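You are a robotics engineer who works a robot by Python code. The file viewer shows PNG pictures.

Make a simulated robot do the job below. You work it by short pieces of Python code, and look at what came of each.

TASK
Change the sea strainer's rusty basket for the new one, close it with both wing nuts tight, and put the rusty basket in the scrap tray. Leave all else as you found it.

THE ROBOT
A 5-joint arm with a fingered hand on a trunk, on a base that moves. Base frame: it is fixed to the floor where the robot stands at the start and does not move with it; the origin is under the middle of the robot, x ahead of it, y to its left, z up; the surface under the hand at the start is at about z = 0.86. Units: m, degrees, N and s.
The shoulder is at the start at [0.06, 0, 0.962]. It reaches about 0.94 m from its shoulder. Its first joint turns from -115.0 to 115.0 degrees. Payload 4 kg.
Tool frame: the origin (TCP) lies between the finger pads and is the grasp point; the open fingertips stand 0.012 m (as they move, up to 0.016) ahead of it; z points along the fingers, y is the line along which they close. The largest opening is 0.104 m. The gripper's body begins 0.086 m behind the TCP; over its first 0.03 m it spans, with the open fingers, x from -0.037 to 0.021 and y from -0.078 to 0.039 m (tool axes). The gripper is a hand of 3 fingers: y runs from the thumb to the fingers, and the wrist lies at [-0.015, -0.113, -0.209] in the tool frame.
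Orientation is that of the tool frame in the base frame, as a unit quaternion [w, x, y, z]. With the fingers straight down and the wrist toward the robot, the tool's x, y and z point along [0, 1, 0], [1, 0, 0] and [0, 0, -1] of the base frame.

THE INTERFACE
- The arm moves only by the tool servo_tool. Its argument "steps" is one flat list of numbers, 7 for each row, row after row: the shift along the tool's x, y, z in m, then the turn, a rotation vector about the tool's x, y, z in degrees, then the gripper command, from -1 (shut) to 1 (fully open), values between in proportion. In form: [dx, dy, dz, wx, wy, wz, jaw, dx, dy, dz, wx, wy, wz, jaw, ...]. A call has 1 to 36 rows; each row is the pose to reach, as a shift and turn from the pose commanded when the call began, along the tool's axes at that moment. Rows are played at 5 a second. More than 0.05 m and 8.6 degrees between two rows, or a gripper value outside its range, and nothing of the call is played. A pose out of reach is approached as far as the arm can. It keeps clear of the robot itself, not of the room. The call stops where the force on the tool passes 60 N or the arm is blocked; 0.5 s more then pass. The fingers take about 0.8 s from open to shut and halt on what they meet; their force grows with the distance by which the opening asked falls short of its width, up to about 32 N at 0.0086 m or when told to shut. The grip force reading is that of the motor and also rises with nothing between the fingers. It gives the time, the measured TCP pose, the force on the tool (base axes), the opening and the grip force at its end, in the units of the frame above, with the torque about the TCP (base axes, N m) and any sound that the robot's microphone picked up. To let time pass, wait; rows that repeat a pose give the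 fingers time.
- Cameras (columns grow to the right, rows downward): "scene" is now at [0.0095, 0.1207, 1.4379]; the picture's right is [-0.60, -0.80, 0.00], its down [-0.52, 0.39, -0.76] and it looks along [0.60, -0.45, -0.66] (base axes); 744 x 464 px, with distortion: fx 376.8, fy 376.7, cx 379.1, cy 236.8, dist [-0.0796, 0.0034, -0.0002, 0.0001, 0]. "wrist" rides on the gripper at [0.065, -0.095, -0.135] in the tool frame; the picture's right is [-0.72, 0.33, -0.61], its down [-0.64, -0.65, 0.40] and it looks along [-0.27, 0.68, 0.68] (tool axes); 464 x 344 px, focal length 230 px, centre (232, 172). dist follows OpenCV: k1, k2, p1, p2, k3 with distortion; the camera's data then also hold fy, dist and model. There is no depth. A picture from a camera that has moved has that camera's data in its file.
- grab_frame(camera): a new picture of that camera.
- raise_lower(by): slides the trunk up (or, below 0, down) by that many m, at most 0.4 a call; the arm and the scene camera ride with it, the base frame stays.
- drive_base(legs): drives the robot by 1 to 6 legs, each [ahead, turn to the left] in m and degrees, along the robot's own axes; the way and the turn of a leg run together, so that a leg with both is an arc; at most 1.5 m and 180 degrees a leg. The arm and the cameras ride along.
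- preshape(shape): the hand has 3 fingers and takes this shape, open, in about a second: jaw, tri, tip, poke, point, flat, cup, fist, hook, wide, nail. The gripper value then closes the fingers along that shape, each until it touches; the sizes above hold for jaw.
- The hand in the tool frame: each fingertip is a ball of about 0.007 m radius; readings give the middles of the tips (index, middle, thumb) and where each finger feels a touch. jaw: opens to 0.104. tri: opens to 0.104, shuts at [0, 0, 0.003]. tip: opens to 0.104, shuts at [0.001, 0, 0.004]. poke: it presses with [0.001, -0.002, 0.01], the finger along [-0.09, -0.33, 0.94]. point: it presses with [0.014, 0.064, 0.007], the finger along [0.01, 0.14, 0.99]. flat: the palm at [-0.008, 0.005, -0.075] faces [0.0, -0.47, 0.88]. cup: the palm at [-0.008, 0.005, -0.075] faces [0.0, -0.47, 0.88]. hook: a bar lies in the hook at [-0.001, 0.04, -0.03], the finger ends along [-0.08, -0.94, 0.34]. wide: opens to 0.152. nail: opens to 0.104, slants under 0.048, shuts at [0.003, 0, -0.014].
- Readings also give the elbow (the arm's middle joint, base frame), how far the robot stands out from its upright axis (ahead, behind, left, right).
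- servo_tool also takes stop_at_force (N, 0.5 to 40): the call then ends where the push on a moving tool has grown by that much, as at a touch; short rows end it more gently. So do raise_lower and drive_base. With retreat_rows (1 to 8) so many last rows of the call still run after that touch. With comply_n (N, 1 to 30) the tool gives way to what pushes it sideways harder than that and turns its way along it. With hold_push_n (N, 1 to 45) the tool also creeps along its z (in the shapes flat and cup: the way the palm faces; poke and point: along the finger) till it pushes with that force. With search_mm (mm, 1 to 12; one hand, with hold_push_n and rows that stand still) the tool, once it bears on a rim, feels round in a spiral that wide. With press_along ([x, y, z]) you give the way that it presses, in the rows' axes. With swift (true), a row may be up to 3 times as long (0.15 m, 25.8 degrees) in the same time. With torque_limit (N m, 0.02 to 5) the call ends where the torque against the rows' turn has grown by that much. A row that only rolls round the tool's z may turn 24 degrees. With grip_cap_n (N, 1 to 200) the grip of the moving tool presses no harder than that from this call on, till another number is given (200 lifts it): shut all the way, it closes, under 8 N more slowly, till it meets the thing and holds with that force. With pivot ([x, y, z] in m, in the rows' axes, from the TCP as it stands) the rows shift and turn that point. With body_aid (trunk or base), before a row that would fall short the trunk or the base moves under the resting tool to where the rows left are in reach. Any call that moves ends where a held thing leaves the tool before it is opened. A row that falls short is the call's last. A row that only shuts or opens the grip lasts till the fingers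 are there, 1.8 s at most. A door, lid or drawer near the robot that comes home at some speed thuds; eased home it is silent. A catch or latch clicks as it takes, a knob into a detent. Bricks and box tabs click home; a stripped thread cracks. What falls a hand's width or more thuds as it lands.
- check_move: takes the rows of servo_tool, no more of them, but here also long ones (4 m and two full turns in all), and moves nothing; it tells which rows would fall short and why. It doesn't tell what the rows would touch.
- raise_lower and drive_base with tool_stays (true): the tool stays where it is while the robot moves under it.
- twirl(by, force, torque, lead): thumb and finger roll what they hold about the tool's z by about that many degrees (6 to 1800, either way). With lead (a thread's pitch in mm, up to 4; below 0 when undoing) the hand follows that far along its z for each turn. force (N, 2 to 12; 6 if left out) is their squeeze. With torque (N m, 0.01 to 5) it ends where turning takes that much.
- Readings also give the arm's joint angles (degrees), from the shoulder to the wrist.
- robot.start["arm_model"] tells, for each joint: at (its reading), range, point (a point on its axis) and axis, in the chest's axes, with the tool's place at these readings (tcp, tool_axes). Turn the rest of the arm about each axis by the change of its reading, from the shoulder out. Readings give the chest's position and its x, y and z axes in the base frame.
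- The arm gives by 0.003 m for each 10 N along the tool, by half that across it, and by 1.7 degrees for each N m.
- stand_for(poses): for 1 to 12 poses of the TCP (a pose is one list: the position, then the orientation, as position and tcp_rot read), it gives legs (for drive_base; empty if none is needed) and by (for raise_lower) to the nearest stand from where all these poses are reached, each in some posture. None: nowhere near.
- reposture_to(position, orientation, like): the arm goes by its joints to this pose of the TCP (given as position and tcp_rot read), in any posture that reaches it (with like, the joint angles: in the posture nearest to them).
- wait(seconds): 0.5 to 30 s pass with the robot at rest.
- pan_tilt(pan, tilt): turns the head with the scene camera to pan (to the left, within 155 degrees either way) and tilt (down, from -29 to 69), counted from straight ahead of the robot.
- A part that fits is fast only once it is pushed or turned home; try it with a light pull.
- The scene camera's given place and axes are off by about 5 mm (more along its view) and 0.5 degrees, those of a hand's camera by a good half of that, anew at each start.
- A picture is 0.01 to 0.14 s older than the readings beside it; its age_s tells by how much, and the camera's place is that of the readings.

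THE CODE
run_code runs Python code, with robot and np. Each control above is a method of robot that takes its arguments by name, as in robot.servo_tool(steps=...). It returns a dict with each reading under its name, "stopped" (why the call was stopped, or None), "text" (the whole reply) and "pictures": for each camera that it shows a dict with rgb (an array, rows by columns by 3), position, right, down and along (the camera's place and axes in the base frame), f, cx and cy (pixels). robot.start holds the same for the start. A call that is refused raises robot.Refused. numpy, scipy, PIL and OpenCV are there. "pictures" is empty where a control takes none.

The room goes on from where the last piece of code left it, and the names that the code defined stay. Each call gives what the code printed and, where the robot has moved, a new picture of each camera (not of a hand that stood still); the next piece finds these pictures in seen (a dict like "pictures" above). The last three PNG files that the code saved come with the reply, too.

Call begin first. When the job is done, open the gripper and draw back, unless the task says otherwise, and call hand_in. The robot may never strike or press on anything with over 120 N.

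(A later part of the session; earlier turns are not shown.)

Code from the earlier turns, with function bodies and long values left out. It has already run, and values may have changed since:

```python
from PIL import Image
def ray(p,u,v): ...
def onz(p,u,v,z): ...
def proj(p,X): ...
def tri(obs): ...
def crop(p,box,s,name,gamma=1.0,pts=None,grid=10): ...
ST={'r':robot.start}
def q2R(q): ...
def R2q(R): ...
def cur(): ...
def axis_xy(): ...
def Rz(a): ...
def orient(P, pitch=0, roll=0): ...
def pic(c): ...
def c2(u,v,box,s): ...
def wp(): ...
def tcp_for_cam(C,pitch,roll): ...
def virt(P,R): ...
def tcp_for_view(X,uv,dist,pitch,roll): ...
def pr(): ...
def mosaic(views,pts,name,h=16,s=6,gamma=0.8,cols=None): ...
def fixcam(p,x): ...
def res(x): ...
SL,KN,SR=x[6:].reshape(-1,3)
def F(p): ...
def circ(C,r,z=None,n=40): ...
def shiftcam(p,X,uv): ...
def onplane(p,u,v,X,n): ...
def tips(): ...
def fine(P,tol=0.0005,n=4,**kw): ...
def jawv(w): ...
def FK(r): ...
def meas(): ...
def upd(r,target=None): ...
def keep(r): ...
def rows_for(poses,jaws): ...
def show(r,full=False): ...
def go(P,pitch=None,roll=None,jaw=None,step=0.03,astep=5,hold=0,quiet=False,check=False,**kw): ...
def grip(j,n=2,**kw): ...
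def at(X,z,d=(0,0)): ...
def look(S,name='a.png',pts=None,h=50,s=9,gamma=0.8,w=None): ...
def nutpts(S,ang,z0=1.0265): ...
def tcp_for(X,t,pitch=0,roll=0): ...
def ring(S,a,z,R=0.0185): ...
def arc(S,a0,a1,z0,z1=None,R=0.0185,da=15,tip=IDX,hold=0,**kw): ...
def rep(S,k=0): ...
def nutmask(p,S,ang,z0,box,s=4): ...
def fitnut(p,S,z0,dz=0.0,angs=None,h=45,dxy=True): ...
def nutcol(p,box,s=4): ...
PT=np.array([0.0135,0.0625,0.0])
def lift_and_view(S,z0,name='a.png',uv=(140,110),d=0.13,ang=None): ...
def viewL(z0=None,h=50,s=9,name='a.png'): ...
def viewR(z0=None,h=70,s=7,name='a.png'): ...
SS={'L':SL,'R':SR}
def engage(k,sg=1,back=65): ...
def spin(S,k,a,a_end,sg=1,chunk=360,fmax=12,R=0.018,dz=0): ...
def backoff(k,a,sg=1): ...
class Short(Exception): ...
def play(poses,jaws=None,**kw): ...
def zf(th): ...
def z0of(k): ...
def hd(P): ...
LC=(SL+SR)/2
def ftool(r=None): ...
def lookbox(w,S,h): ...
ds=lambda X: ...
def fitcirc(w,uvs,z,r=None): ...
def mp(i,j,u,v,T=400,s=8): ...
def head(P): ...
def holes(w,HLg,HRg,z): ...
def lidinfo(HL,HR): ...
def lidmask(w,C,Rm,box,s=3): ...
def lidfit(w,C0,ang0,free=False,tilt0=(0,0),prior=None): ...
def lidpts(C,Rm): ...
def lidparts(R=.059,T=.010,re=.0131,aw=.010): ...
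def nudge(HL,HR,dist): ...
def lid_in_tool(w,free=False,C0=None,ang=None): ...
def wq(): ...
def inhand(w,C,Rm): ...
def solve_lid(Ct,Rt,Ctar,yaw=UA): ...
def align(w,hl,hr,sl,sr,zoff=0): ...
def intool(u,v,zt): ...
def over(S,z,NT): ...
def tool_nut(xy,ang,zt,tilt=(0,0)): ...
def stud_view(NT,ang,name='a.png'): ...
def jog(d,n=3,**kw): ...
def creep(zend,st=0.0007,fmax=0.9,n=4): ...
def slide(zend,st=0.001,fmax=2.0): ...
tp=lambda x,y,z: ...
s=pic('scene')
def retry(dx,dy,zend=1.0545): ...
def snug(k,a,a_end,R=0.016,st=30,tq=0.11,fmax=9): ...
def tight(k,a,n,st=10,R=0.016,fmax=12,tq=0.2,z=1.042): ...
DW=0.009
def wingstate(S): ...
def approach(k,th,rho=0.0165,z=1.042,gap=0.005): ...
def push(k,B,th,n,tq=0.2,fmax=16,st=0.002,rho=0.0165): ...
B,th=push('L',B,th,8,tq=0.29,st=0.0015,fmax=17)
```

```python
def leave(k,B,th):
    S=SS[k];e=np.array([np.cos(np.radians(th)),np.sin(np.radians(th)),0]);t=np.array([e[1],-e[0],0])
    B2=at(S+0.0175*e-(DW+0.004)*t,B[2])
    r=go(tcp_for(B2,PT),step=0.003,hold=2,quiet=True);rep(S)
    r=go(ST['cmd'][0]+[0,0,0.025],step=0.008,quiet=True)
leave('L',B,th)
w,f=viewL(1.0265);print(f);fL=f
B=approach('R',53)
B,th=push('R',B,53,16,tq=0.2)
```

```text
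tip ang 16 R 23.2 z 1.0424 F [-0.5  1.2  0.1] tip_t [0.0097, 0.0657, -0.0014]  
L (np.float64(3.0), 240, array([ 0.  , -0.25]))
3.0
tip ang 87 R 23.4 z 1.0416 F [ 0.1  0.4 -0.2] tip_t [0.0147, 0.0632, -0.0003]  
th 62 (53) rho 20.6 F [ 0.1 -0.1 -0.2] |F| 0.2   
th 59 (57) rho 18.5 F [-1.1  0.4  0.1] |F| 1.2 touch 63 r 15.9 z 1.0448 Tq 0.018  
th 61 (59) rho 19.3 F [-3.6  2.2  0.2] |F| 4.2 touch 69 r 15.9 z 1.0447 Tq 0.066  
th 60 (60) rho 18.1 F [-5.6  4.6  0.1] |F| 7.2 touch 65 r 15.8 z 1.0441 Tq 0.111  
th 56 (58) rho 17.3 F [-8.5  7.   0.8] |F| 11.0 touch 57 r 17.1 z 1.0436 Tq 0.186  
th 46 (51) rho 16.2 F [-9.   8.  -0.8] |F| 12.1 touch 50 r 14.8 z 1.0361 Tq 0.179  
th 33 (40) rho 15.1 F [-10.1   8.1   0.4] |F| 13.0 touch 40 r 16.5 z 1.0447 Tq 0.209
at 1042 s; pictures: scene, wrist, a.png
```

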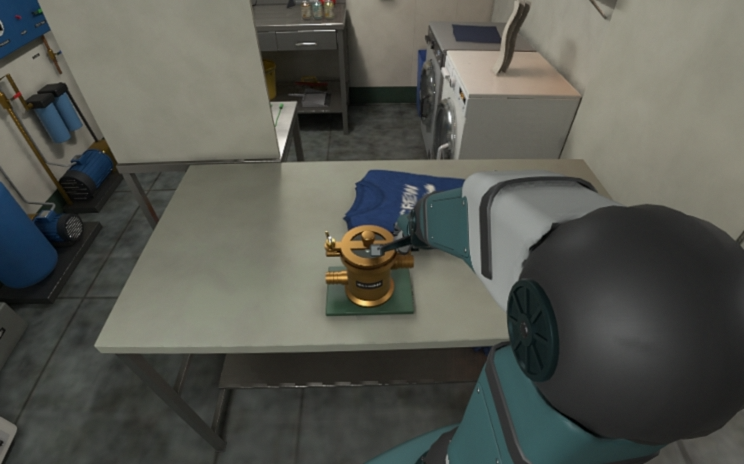

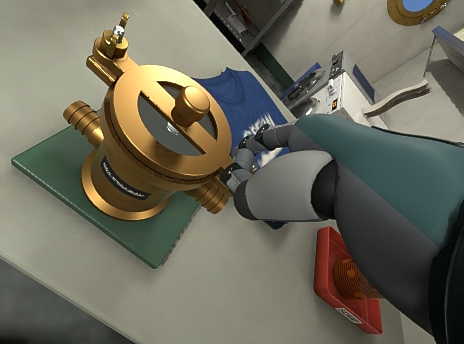

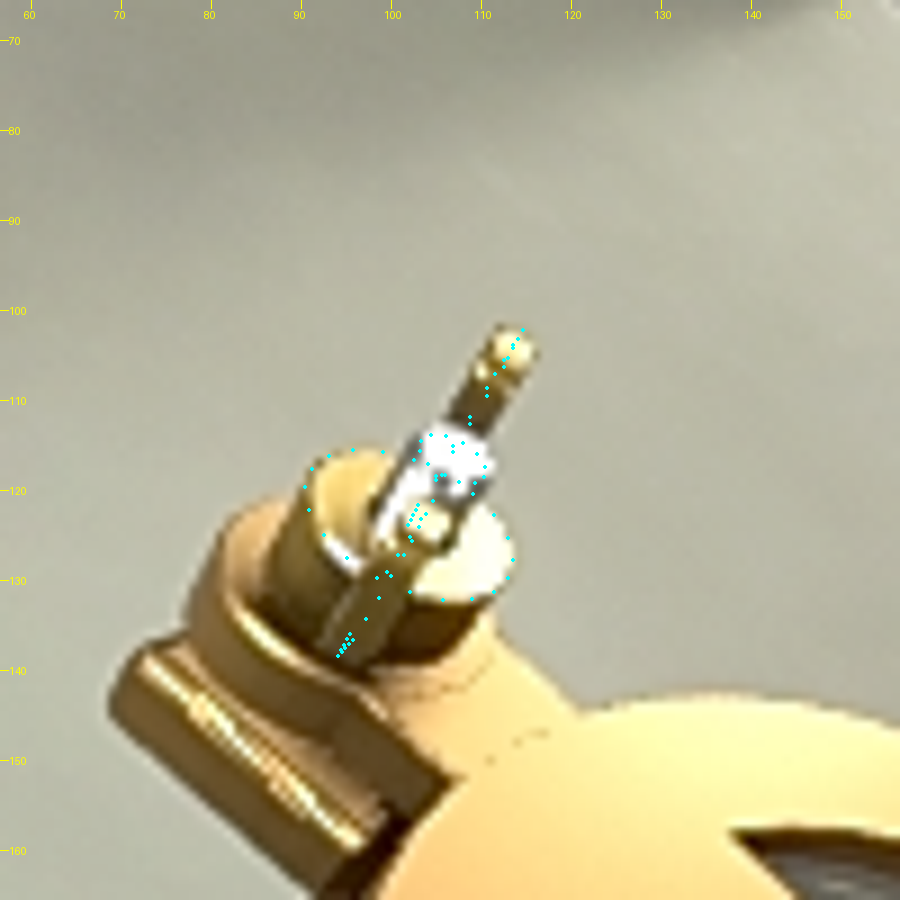

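```python
B,th=push('R',B,th,14,tq=0.29,st=0.0015,fmax=19,rho=0.0172)
```

```text
th 34 (37) rho 15.5 F [-10.8   7.6   1.4] |F| 13.3 touch 38 r 15.6 z 1.0444 Tq 0.199  
th 28 (31) rho 14.0 F [-12.9   8.2  -0.3] |F| 15.2 touch 36 r 16.9 z 1.0439 Tq 0.240  
th 32 (32) rho 15.0 F [-13.3   8.3  -0.2] |F| 15.7 touch 38 r 17.0 z 1.0442 Tq 0.250  
th 18 (23) rho 19.7 F [-11.5   8.5  -0.5] |F| 14.3 touch 26 r 21.6 z 1.0425 Tq 0.274  
th -19 (-2) rho 21.6 F [-3.6  3.9  0. ] |F| 5.3 touch 15 r 19.0 z 1.0456 Tq 0.089  
th -20 (-13) rho 20.2 F [ 8.  -3.   3.5] |F| 9.2 touch 13 r 19.3 z 1.0488 Tq -0.089  
th -43 (-31) rho 11.1 F [ 8.9 -8.   2. ] |F| 12.1 touch 14 r 11.2 z 1.0473 Tq -0.110  
th -52 (-44) rho 9.3 F [ 7.2 -7.   0.4] |F| 10.1 touch 6 r 11.2 z 1.0478 Tq -0.087  
th -69 (-59) rho 6.0 F [ 3.6 -5.2  1.4] |F| 6.5 touch 15 r 10.0 z 1.0465 Tq -0.060  
th -71 (-66) rho 6.3 F [ 1.7 -3.7  1.1] |F| 4.2 touch 14 r 9.6 z 1.0439 Tq -0.039  
th -80 (-75) rho 7.1 F [ 0.7 -1.7  0.9] |F| 2.0 touch -13 r 9.6 z 1.0404 Tq -0.014  
th -82 (-79) rho 5.5 F [ 0.7 -1.   0.4] |F| 1.3 touch -16 r 8.2 z 1.0408 Tq -0.006  
th -114 (-100) rho 2.2 F [ 0.9 -0.5 -0.4] |F| 1.1 touch -40 r 5.0 z 1.0444 Tq 0.001  
th -127 (-116) rho 0.0 F [ 1.6 -0.4  0.5] |F| 1.7 touch -45 r 3.5 z 1.0443 Tq 0.003
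at 1061 s; pictures: scene, wrist
```

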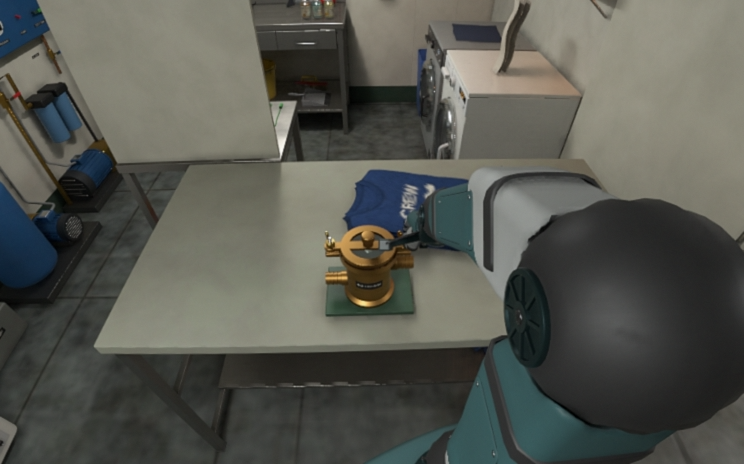

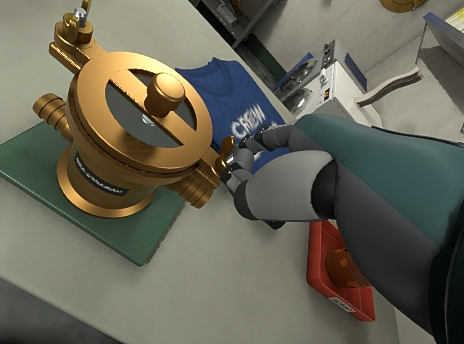

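```python
print((tips()[0]-SR).round(4))
B2=ring(SR,-65,1.043,0.019)
r=go(tcp_for(B2,PT),step=0.003,hold=2,quiet=True,stop_at_force=5);rep(SR)
r=go(ST['cmd'][0]+[0,0,0.025],step=0.008,quiet=True)
w,f=viewR(1.0265);print(f)
```

```text
[ 0.0071 -0.0053 -0.0044]
tip ang -63 R 19.3 z 1.0443 F [ 0.1 -0.1  0.2] tip_t [0.0142, 0.0628, -0.0001]  
R (np.float64(24.0), 375, array([3., 0.]))
24.0
at 1067 s; pictures: scene, wrist, a.png
```

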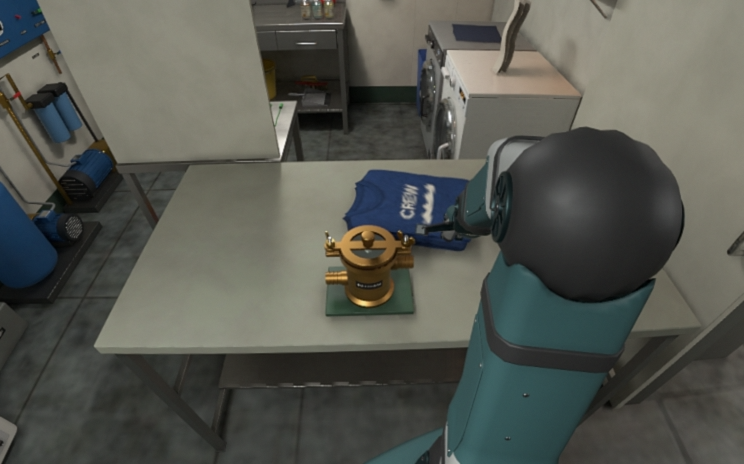

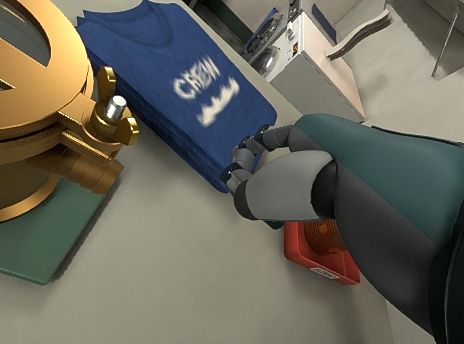

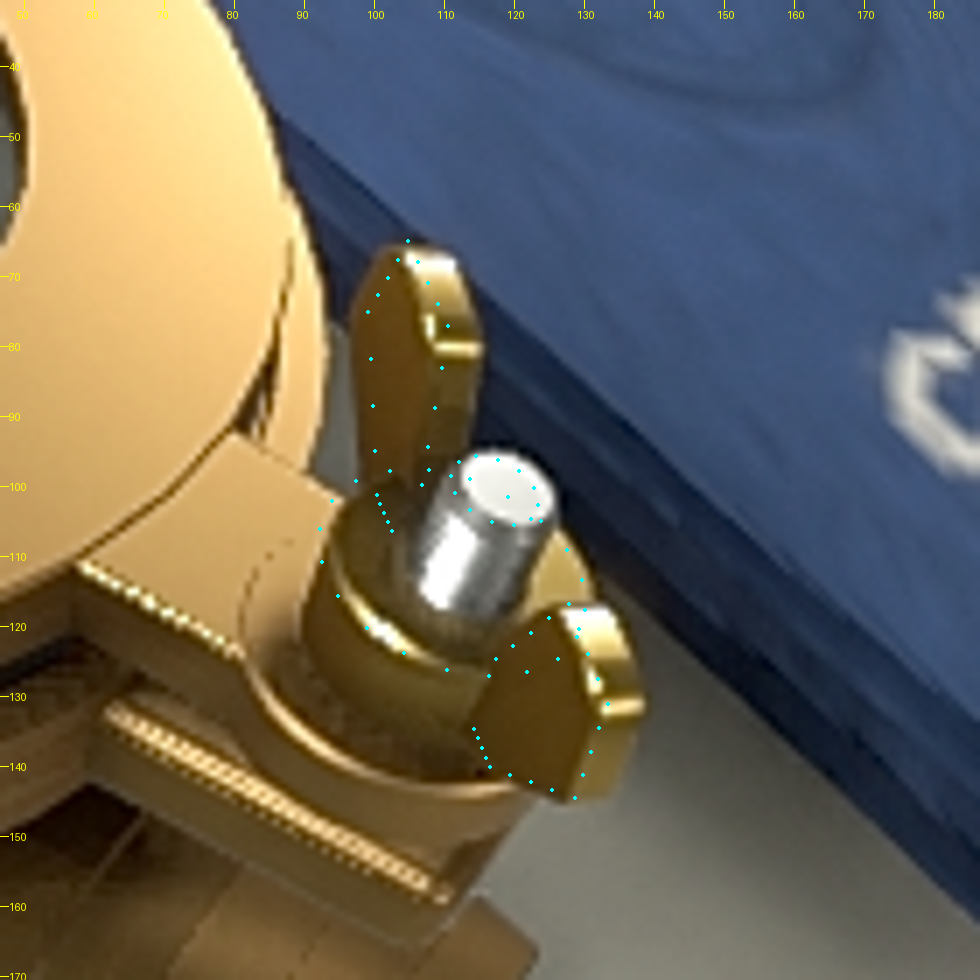

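```python
def push2(k,B,th,n,tq=0.3,fmax=22,st=0.0015,rho=0.015):
    S=SS[k];qm=0
    for i in range(n):
        e=np.array([np.cos(np.radians(th)),np.sin(np.radians(th)),0]);t=np.array([e[1],-e[0],0])
        th1,rh,f,C=wingstate(S)
        cor=0
        if C is not None:
            fe=f@e   # along-wing force on the tool: follow it so that friction carries nothing
            cor=np.clip(0.3*(rho-rh)+0.00015*fe,-0.001,0.0005)
        B=B+st*t+e*cor
        r=go(tcp_for(B,PT),hold=4,quiet=True)
        th1,rh,f,C=wingstate(S)
        q=0 if C is None else C[0]*f[1]-C[1]*f[0]
        if C is not None:
            ta=np.degrees(np.arctan2(C[1],C[0]))-6;d=(ta-th+180)%360-180;th=th+0.5*np.clip(d,-10,10)
        print(f"th {th1:.0f} ({th:.0f}) rho {rh*1000:.1f} F {f.round(1)} |F| {np.linalg.norm(f):.1f}",'' if C is None else f"touch {np.degrees(np.arctan2(C[1],C[0])):.0f} r {np.hypot(*C[:2])*1000:.1f} z {C[2]+S[2]:.4f} Tq {q:.3f}",{k_:v for k_,v in r.items() if 'sound' in k_ or 'heard' in k_} or '',r['stopped'] or '')
        if r['stopped'] or q>tq or np.linalg.norm(f)>fmax or q<qm-0.08 or (q>0.1 and rh>0.019): break
        qm=max(qm,q)
    return B,th
B=approach('R',24,rho=0.015)
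B,th=push2('R',B,24,18,tq=0.3)
```

```text
tip ang 73 R 21.0 z 1.0403 F [0.2 0.  0.3] tip_t [0.013, 0.0618, 0.0]  
th 41 (24) rho 17.0 F [-0.   0.1  0.2] |F| 0.2   
th 34 (24) rho 16.6 F [-0.1  0.2 -0.2] |F| 0.3   
th 25 (24) rho 14.2 F [0.1 0.2 0.2] |F| 0.3   
th 29 (25) rho 16.3 F [-0.4  0.3  0. ] |F| 0.5 touch 31 r 17.8 z 1.0450 Tq 0.009  
th 14 (21) rho 14.2 F [-1.   2.2  0.2] |F| 2.4 touch 23 r 19.1 z 1.0453 Tq 0.046  
th 15 (19) rho 15.0 F [-2.9  4.1  1.7] |F| 5.3 touch 23 r 18.9 z 1.0443 Tq 0.092  
th 19 (19) rho 15.3 F [-3.6  6.4  1.1] |F| 7.4 touch 26 r 19.1 z 1.0443 Tq 0.139  
th 23 (21) rho 16.7 F [-5.7  7.7  2.4] |F| 9.9 touch 28 r 21.0 z 1.0443 Tq 0.199  
th 23 (22) rho 16.3 F [-5.9  9.4  0.8] |F| 11.1 touch 30 r 19.8 z 1.0447 Tq 0.220  
th 22 (22) rho 16.7 F [-6.2 11.8  0.9] |F| 13.4 touch 27 r 21.1 z 1.0442 Tq 0.282  
th 18 (20) rho 14.6 F [-6.3 13.7  0.7] |F| 15.1 touch 25 r 19.6 z 1.0456 Tq 0.295  
th 13 (18) rho 14.8 F [-6.6 13.8  0.9] |F| 15.3 touch 21 r 20.0 z 1.0447 Tq 0.304
at 1086 s; pictures: scene, wrist
```

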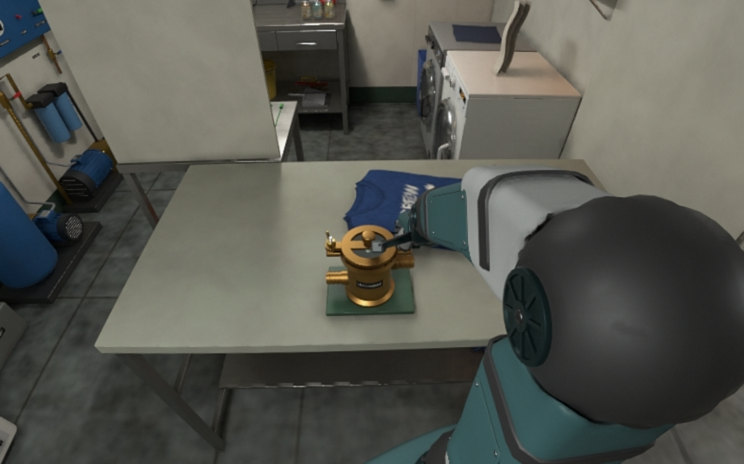

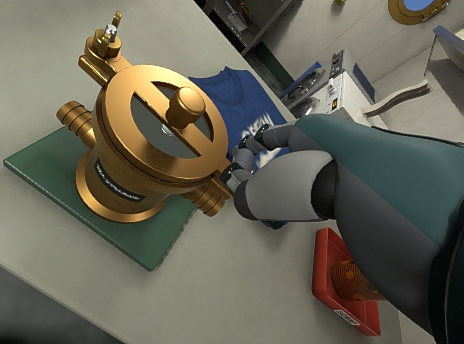

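```python
leave('R',B,th)
w,f=viewR(1.0265,name='b.png');print(f)
B=approach('L',3,rho=0.015)
B,th=push2('L',B,3,18,tq=0.29)
```

```text
tip ang 32 R 25.5 z 1.0453 F [-1.2  1.4 -0.6] tip_t [0.0129, 0.0715, -0.0036]  
R (np.float64(17.0), 422, array([2.5 , 0.75]))
17.0
tip ang 44 R 20.1 z 1.0424 F [-0.3 -0.2 -0. ] tip_t [0.013, 0.0631, -0.0003]  
th 17 (3) rho 18.0 F [-0.1 -0.4  0.1] |F| 0.4   
th 4 (3) rho 13.9 F [-0.1 -0.2 -0. ] |F| 0.2   
th 5 (3) rho 14.7 F [ 0.1  0.3 -0.2] |F| 0.3   
th -1 (3) rho 13.6 F [-0.1 -0.1 -0.2] |F| 0.2   
th -5 (0) rho 14.5 F [-0.   0.4  0.2] |F| 0.4 touch 4 r 15.8 z 1.0450 Tq 0.006  
th -2 (3) rho 14.9 F [-0.   1.1  0.1] |F| 1.1 touch 11 r 15.0 z 1.0448 Tq 0.017  
th -11 (0) rho 15.1 F [-0.4  2.9 -0. ] |F| 2.9 touch 4 r 16.0 z 1.0445 Tq 0.046  
th -8 (-1) rho 16.6 F [-0.8  4.2  0.8] |F| 4.4 touch 3 r 17.8 z 1.0446 Tq 0.076  
th -10 (-2) rho 16.2 F [-0.8  5.7  0.5] |F| 5.7 touch 3 r 17.4 z 1.0437 Tq 0.099  
th -16 (-3) rho 12.6 F [0. 7. 0.] |F| 7.0 touch 3 r 13.8 z 1.0441 Tq 0.096  
th -16 (-5) rho 12.9 F [ 0.1  8.8 -0.3] |F| 8.8 touch -1 r 14.0 z 1.0445 Tq 0.123  
th -16 (-7) rho 12.9 F [ 0.   9.8 -0.5] |F| 9.8 touch -3 r 14.5 z 1.0436 Tq 0.142  
th -14 (-4) rho 12.5 F [-0.4 12.1 -0.6] |F| 12.1 touch 5 r 13.8 z 1.0476 Tq 0.167  
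th -13 (-1) rho 12.7 F [-1.4 13.1 -0.4] |F| 13.1 touch 9 r 14.2 z 1.0471 Tq 0.187  
th -13 (-0) rho 12.8 F [-1.1 14.5  0.8] |F| 14.5 touch 6 r 14.2 z 1.0476 Tq 0.206  
th -12 (-0) rho 15.1 F [-2.6 16.4  0.5] |F| 16.6 touch 6 r 16.1 z 1.0450 Tq 0.267  
th -13 (-2) rho 15.6 F [-3.  17.1  0.7] |F| 17.4 touch 3 r 16.5 z 1.0455 Tq 0.284  
th -14 (-1) rho 14.3 F [-2.4 18.8  0.1] |F| 18.9 touch 5 r 15.5 z 1.0440 Tq 0.294
at 1122 s; pictures: scene, wrist, b.png
```

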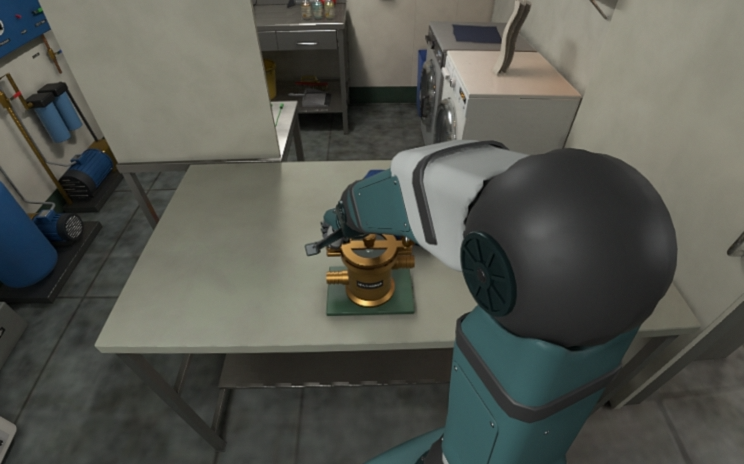

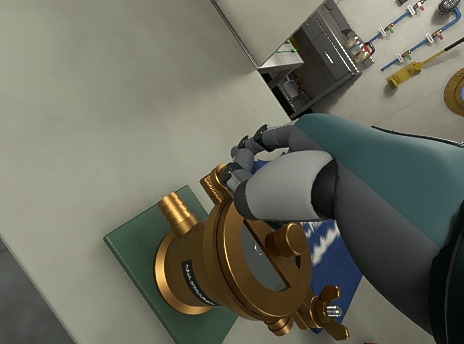

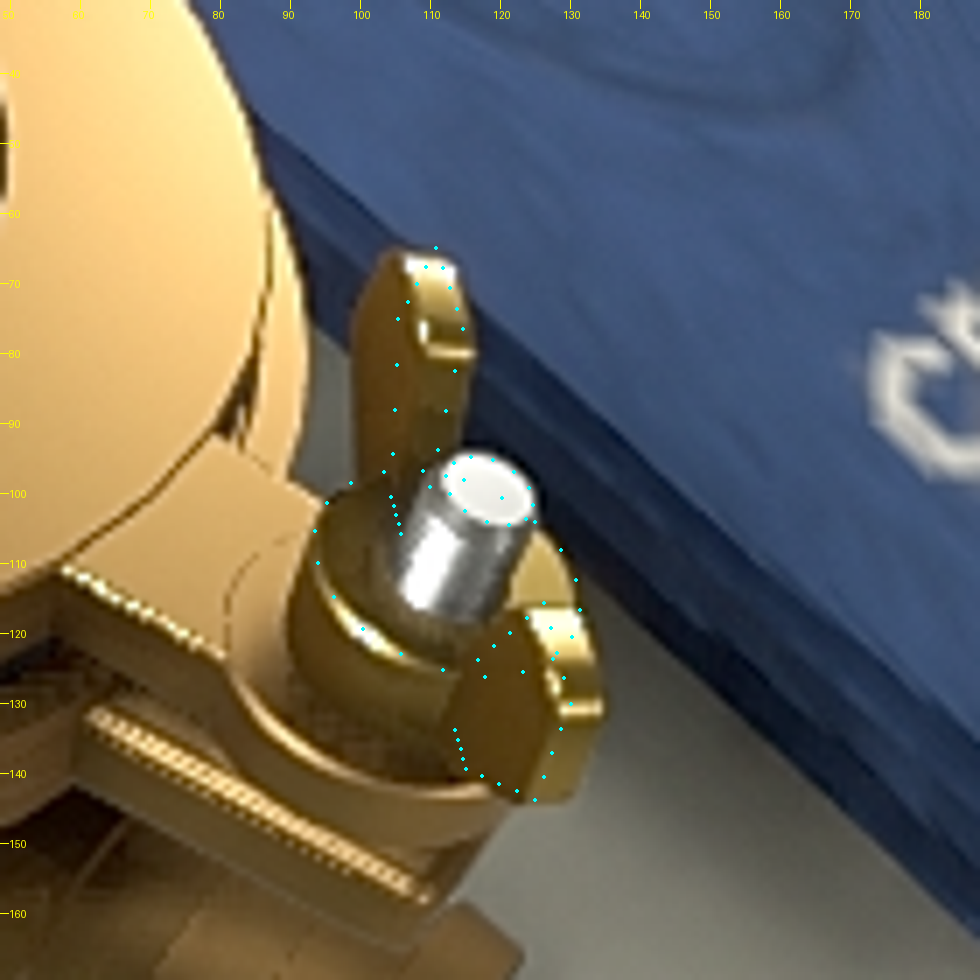

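```python
leave('L',B,th)
th=0.;S=SL
e=np.array([np.cos(np.radians(th)),np.sin(np.radians(th)),0]);t=np.array([e[1],-e[0],0])
B=at(S+0.0155*e+(DW+0.006)*t,1.042)
r=go(tcp_for(at(B,1.075),PT),quiet=True)
r=go(tcp_for(at(B,1.06),PT),step=0.015,quiet=True)
r=go(tcp_for(B,PT),step=0.006,stop_at_force=4,hold=2,quiet=True);rep(S)
if not r['stopped']:
  for i in range(14):
    B=B-0.0015*t
    r=go(tcp_for(B,PT),hold=4,quiet=True);rep(S)
    _,_,f,C=wingstate(S)
    if C is not None and (abs(C[0]*f[1]-C[1]*f[0])>0.16 or np.linalg.norm(f)>11): break
```

```text
tip ang 25 R 22.4 z 1.0412 F [-0.2  0.3 -0.2] tip_t [0.0126, 0.0636, 0.0001]  
tip ang -43 R 23.5 z 1.0427 F [-0.   0.2 -0.5] tip_t [0.0138, 0.0629, 0.0003]  
tip ang -41 R 21.1 z 1.0425 F [-0.2 -0.1  0.3] tip_t [0.0138, 0.0629, 0.0003]  
tip ang -38 R 19.3 z 1.0420 F [ 0.   0.1 -0.1] tip_t [0.0138, 0.0629, 0.0003]  
tip ang -32 R 19.2 z 1.0415 F [ 0.1 -0.2  0. ] tip_t [0.0138, 0.0629, 0.0003]  
tip ang -29 R 18.7 z 1.0428 F [-0.  -1.2 -0.1] tip_t [0.0138, 0.0629, 0.0003] | touch ang -13 r 15.1 z 1.0472 Tq 0.018  
tip ang -30 R 18.4 z 1.0428 F [ 0.5 -2.4 -0.1] tip_t [0.0128, 0.0625, 0.0002] | touch ang -12 r 15.2 z 1.0469 Tq 0.034  
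tip ang -29 R 18.3 z 1.0407 F [ 0.8 -4.   0.2] tip_t [0.0137, 0.0628, 0.0006] | touch ang -12 r 15.6 z 1.0447 Tq 0.058  
tip ang -29 R 18.1 z 1.0412 F [ 1. -6.  0.] tip_t [0.0133, 0.0626, 0.0002] | touch ang -15 r 15.9 z 1.0454 Tq 0.088  
tip ang -29 R 18.0 z 1.0412 F [ 0.9 -7.2 -0.2] tip_t [0.0133, 0.0626, 0.0002] | touch ang -13 r 16.3 z 1.0459 Tq 0.110  
tip ang -28 R 17.9 z 1.0419 F [ 1.6 -8.   0. ] tip_t [0.0138, 0.0628, -0.0004] | touch ang -13 r 16.5 z 1.0454 Tq 0.123  
tip ang -25 R 18.3 z 1.0411 F [ 1.3 -9.3 -0.2] tip_t [0.0131, 0.0632, 0.0004] | touch ang -9 r 15.7 z 1.0465 Tq 0.141  
tip ang -21 R 17.0 z 1.0410 F [  1.7 -11.1  -0.6] tip_t [0.0131, 0.0632, 0.0004] | touch ang -6 r 14.4 z 1.0460 Tq 0.156
at 1142 s; pictures: scene, wrist
```

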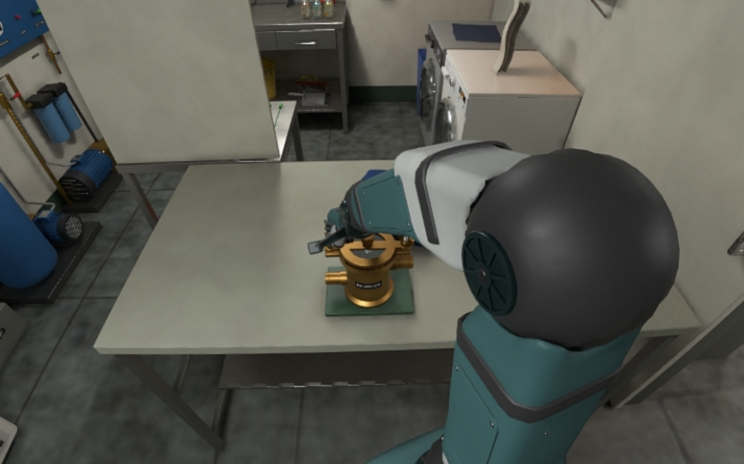

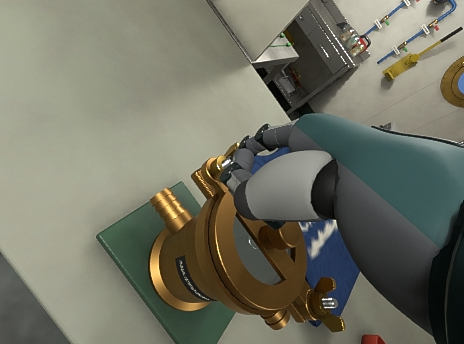

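```python
B=at(S+0.0165*e+(DW+0.005)*t,1.042)
r=go(tcp_for(B,PT),step=0.003,hold=2,quiet=True);rep(S)
r=go(ST['cmd'][0]+[0,0,0.025],step=0.008,quiet=True)
w,f=viewL(1.0265);print(f)
```

```text
tip ang -29 R 18.9 z 1.0401 F [ 0.4 -1.7  0.2] tip_t [0.0172, 0.0621, 0.001]  
L (np.float64(3.0), 255, array([ 0.5, -0.5]))
3.0
at 1149 s; pictures: scene, wrist, a.png
```

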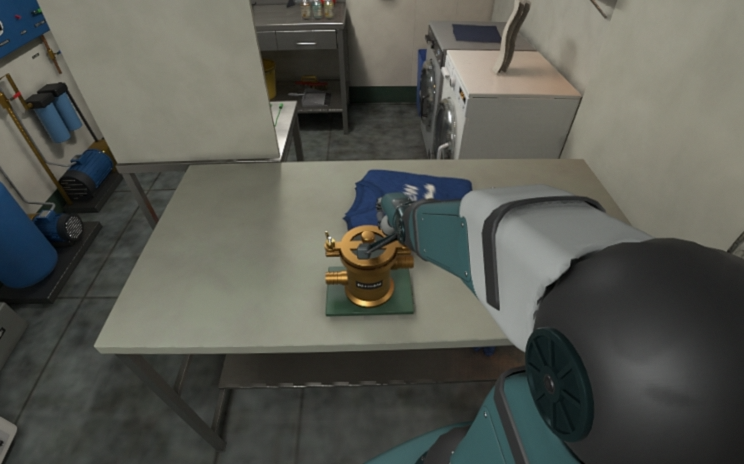

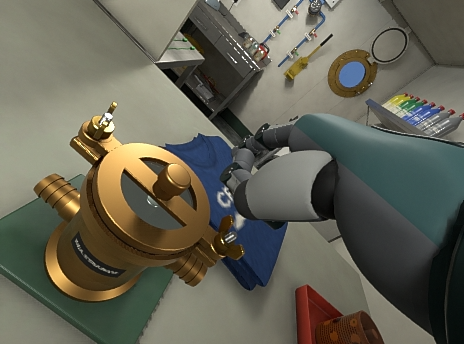

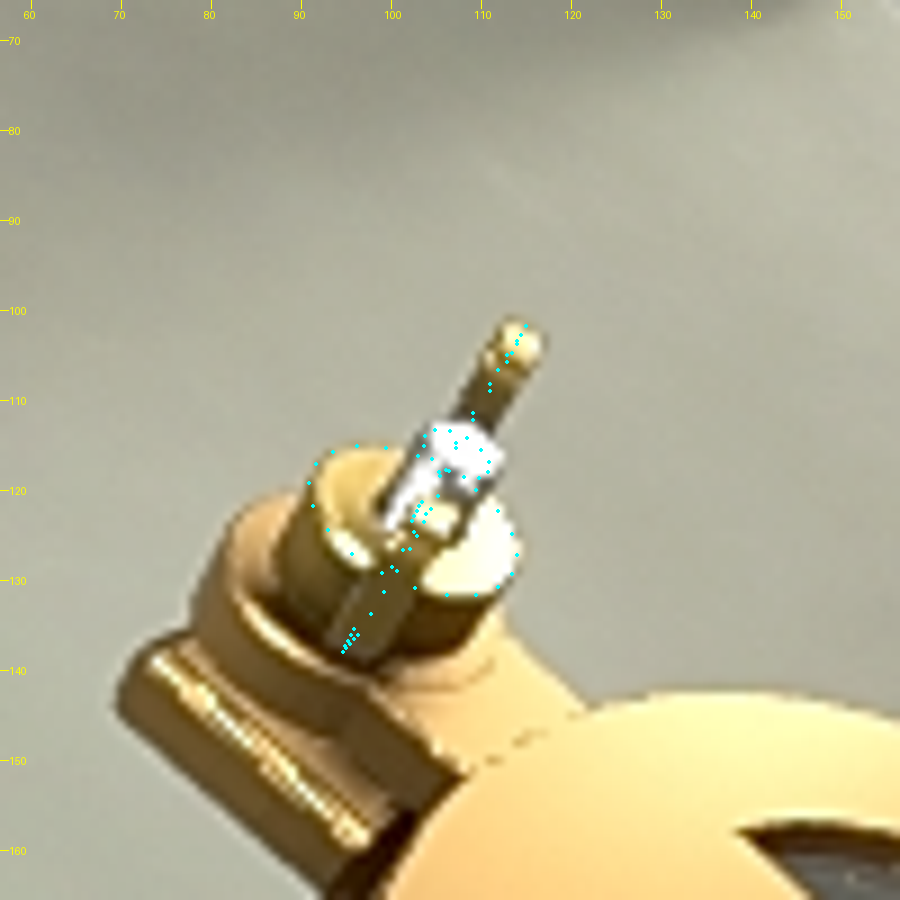

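```python
r=go(at(ST['cmd'][0],1.16),step=0.015,quiet=True)
r=go([0.47,-0.11,1.18],pitch=0,quiet=True)
r=keep(robot.preshape(shape='jaw'));ST['jaw']=1.
r=go([0.46,0.20,1.20],quiet=True)
r=go([0.34,0.36,1.20],hold=2)
s=pic('scene')
crop(s,(300,160,490,330),5,'a.png',0.9)
crop(s,(490,180,620,280),7,'b.png',0.9)
from PIL import Image
Image.fromarray(robot.start['pictures']['scene']['rgb']).save('c.png')
```

```text
stopped: None clock=1151.0 position=[0.4738, -0.1104, 1.1457] ft_force=[-0.1, 0.0, 0.0] torque=[-0.01, -0.01, -0.02] grip_width=0.0959 gripper_force=0.0
    {'out of reach, approached as far as the arm can': 'row 6 (row 6: joint 2 at its end (1 is at the shoulder); short by 0.014 m and 1.0 degrees)'}
Traceback (most recent call last):
  File "code147", line 1, in <module>
    r=go(at(ST['cmd'][0],1.16),step=0.015,quiet=True)
  File "code18", line 62, in go
    r=play(poses,[j]*len(poses),**kw)
  File "code33", line 10, in play
    if any('out of reach' in k for k in r): show(r); raise Short()
                                                     ^^^^^^^^^^^^^
Short
at 1151 s; pictures: scene, wrist
```

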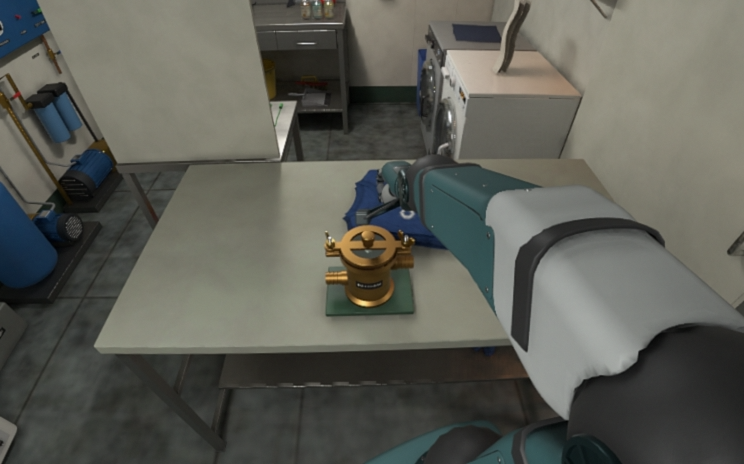

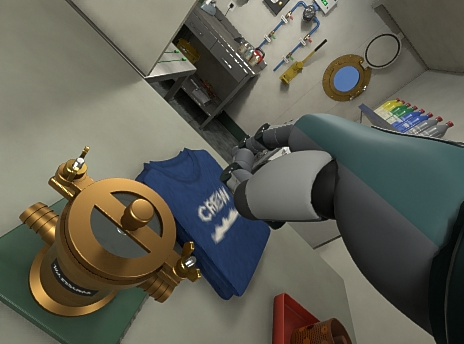

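```python
upd(ST['r']);ST['pitch']=15
r=go([0.51,-0.11,1.14],pitch=0,quiet=True)
r=keep(robot.preshape(shape='jaw'));ST['jaw']=1.
r=go([0.52,0.05,1.14],quiet=True)
r=go([0.47,0.22,1.14],quiet=True)
r=go([0.40,0.33,1.14],hold=2)
s=pic('scene')
crop(s,(300,160,490,330),5,'a.png',0.9)
crop(s,(490,180,620,280),7,'b.png',0.9)
from PIL import Image
Image.fromarray(robot.start['pictures']['scene']['rgb']).save('c.png')
```

```text
stopped: None clock=1159.6 position=[0.3988, 0.3274, 1.1393] ft_force=[1.4, 0.1, -0.7] torque=[-0.01, -0.01, 0.01] grip_width=0.1036 gripper_force=0.0
    {'mean force': [-0.1, 0.21, 0.12]}
at 1160 s; pictures: scene, wrist, a.png, b.png, c.png
```

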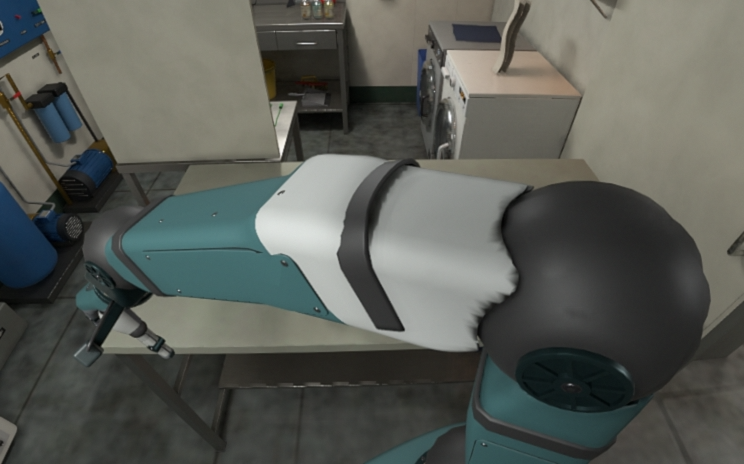

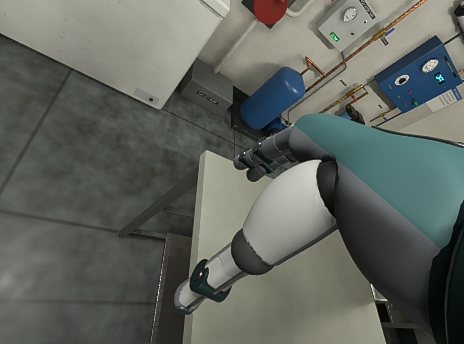

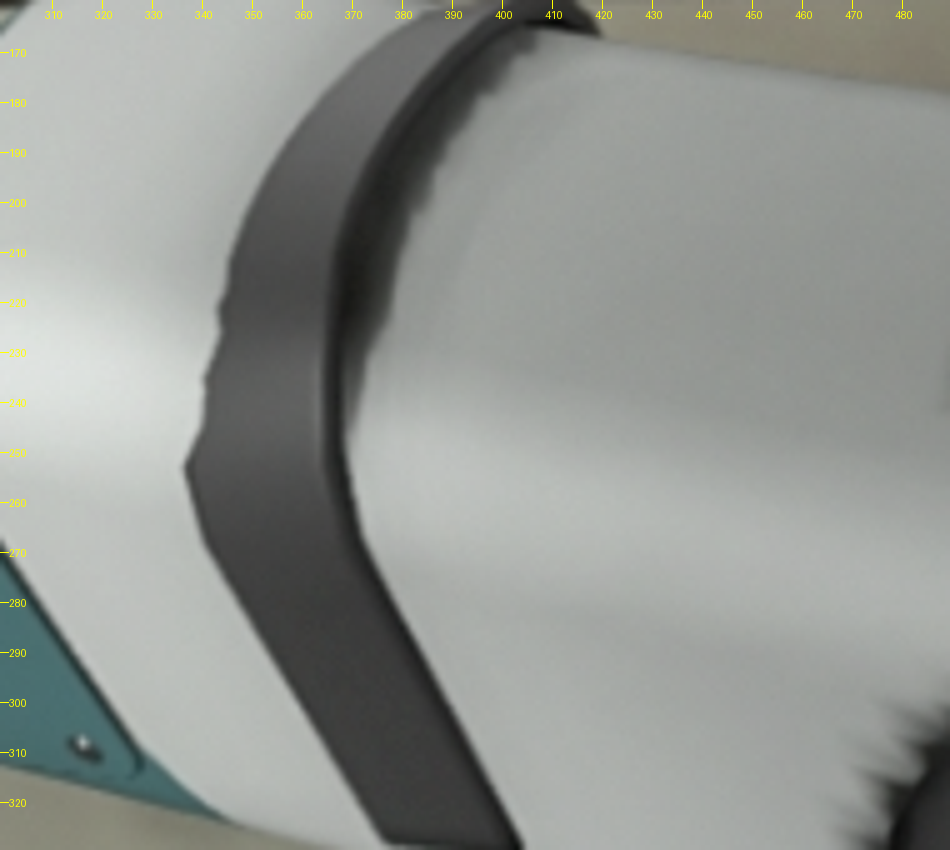

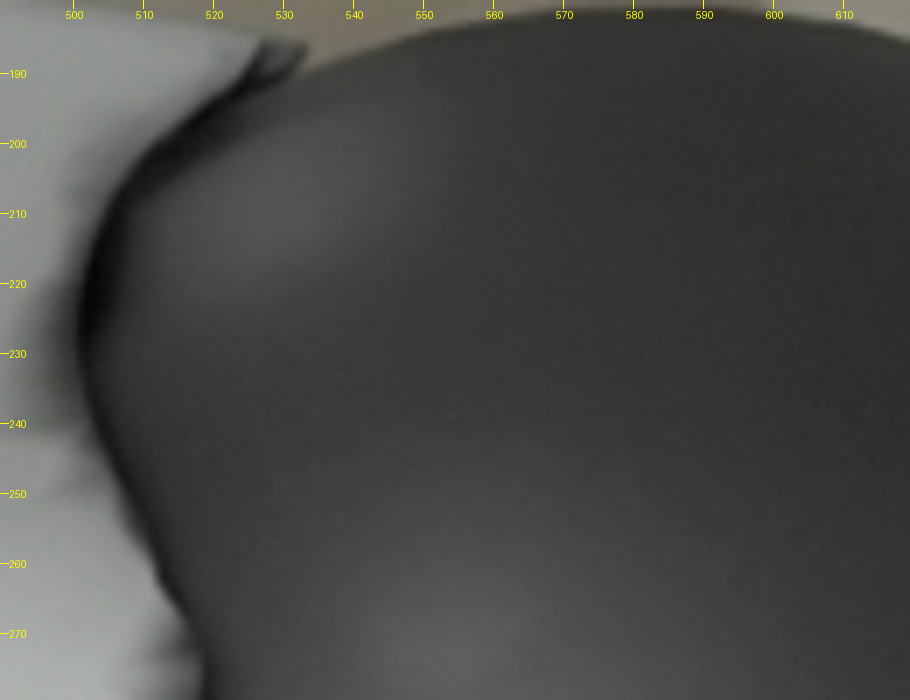

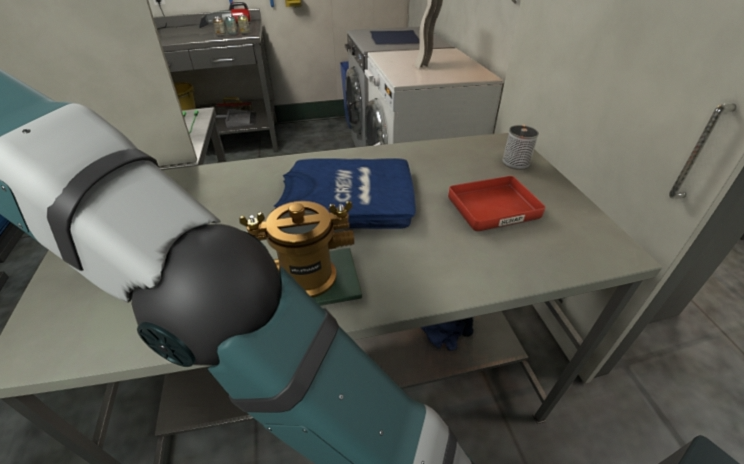

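```python
r=upd(robot.raise_lower(by=0.10))
z=ST['cmd'][0][2];print(ST['cmd'][0])
for p in ([0.49,0.20],[0.53,0.03],[0.51,-0.14]):
    r=go(at(p,z),quiet=True)
r=go(at([0.44,-0.29],z),hold=2)
s=pic('scene');u,v=proj(s,at(LC,0.98))[0].astype(int)
crop(s,(u-80,v-80,u+80,v+70),6,'a.png',0.9)
r=go(at([0.33,-0.42],z),hold=2)
w=pic('wrist');u,v=proj(w,np.array([0.465,-0.595,0.9]))[0].astype(int);print(u,v)
Image.fromarray(w['rgb']).resize((928,688)).save('b.png')
```

```text
[0.3999 0.3276 1.2388]
stopped: None clock=1170.1 position=[0.4411, -0.2906, 1.2371] ft_force=[0.0, 0.1, -0.1] torque=[0.01, 0.01, 0.03] grip_width=0.1036 gripper_force=0.1
    {'mean force': [-0.05, -0.09, 0.05]}
stopped: None clock=1172.1 position=[0.3303, -0.4216, 1.2384] ft_force=[-0.2, 0.1, 0.1] torque=[0.01, 0.01, -0.02] grip_width=0.1036 gripper_force=0.0
    {'mean force': [0.01, -0.1, -0.38]}
164 176
at 1172 s; pictures: scene, wrist, a.png, b.png
```

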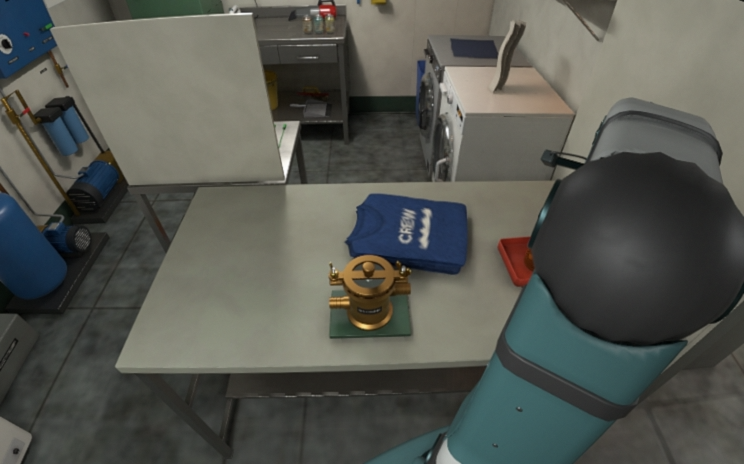

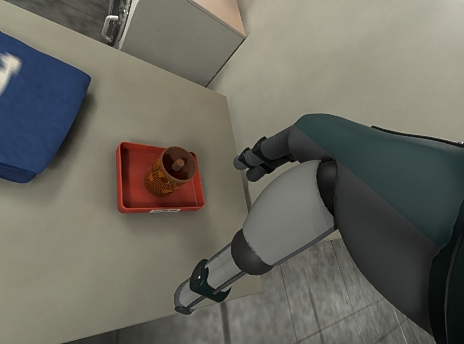

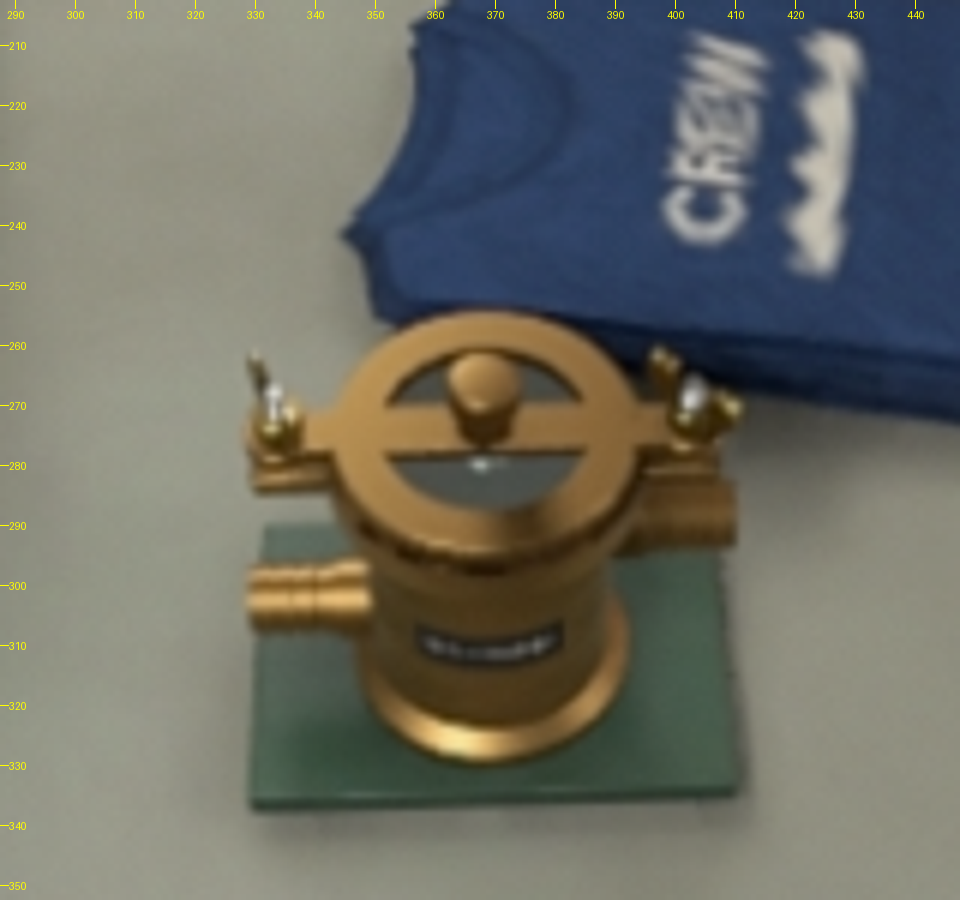

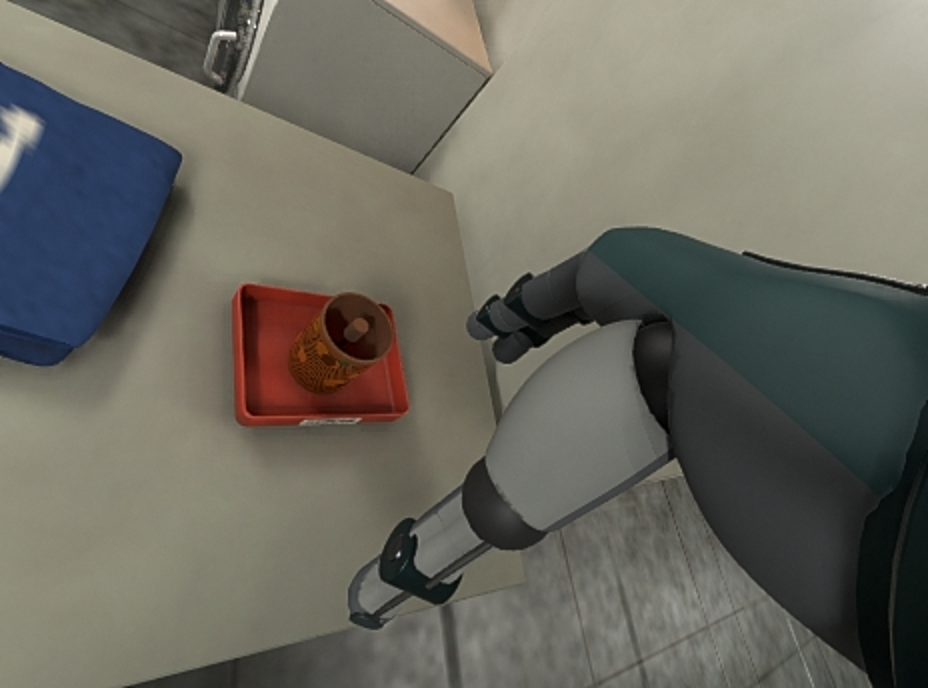

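Request:
hand_in()

```text
Handed in.
```

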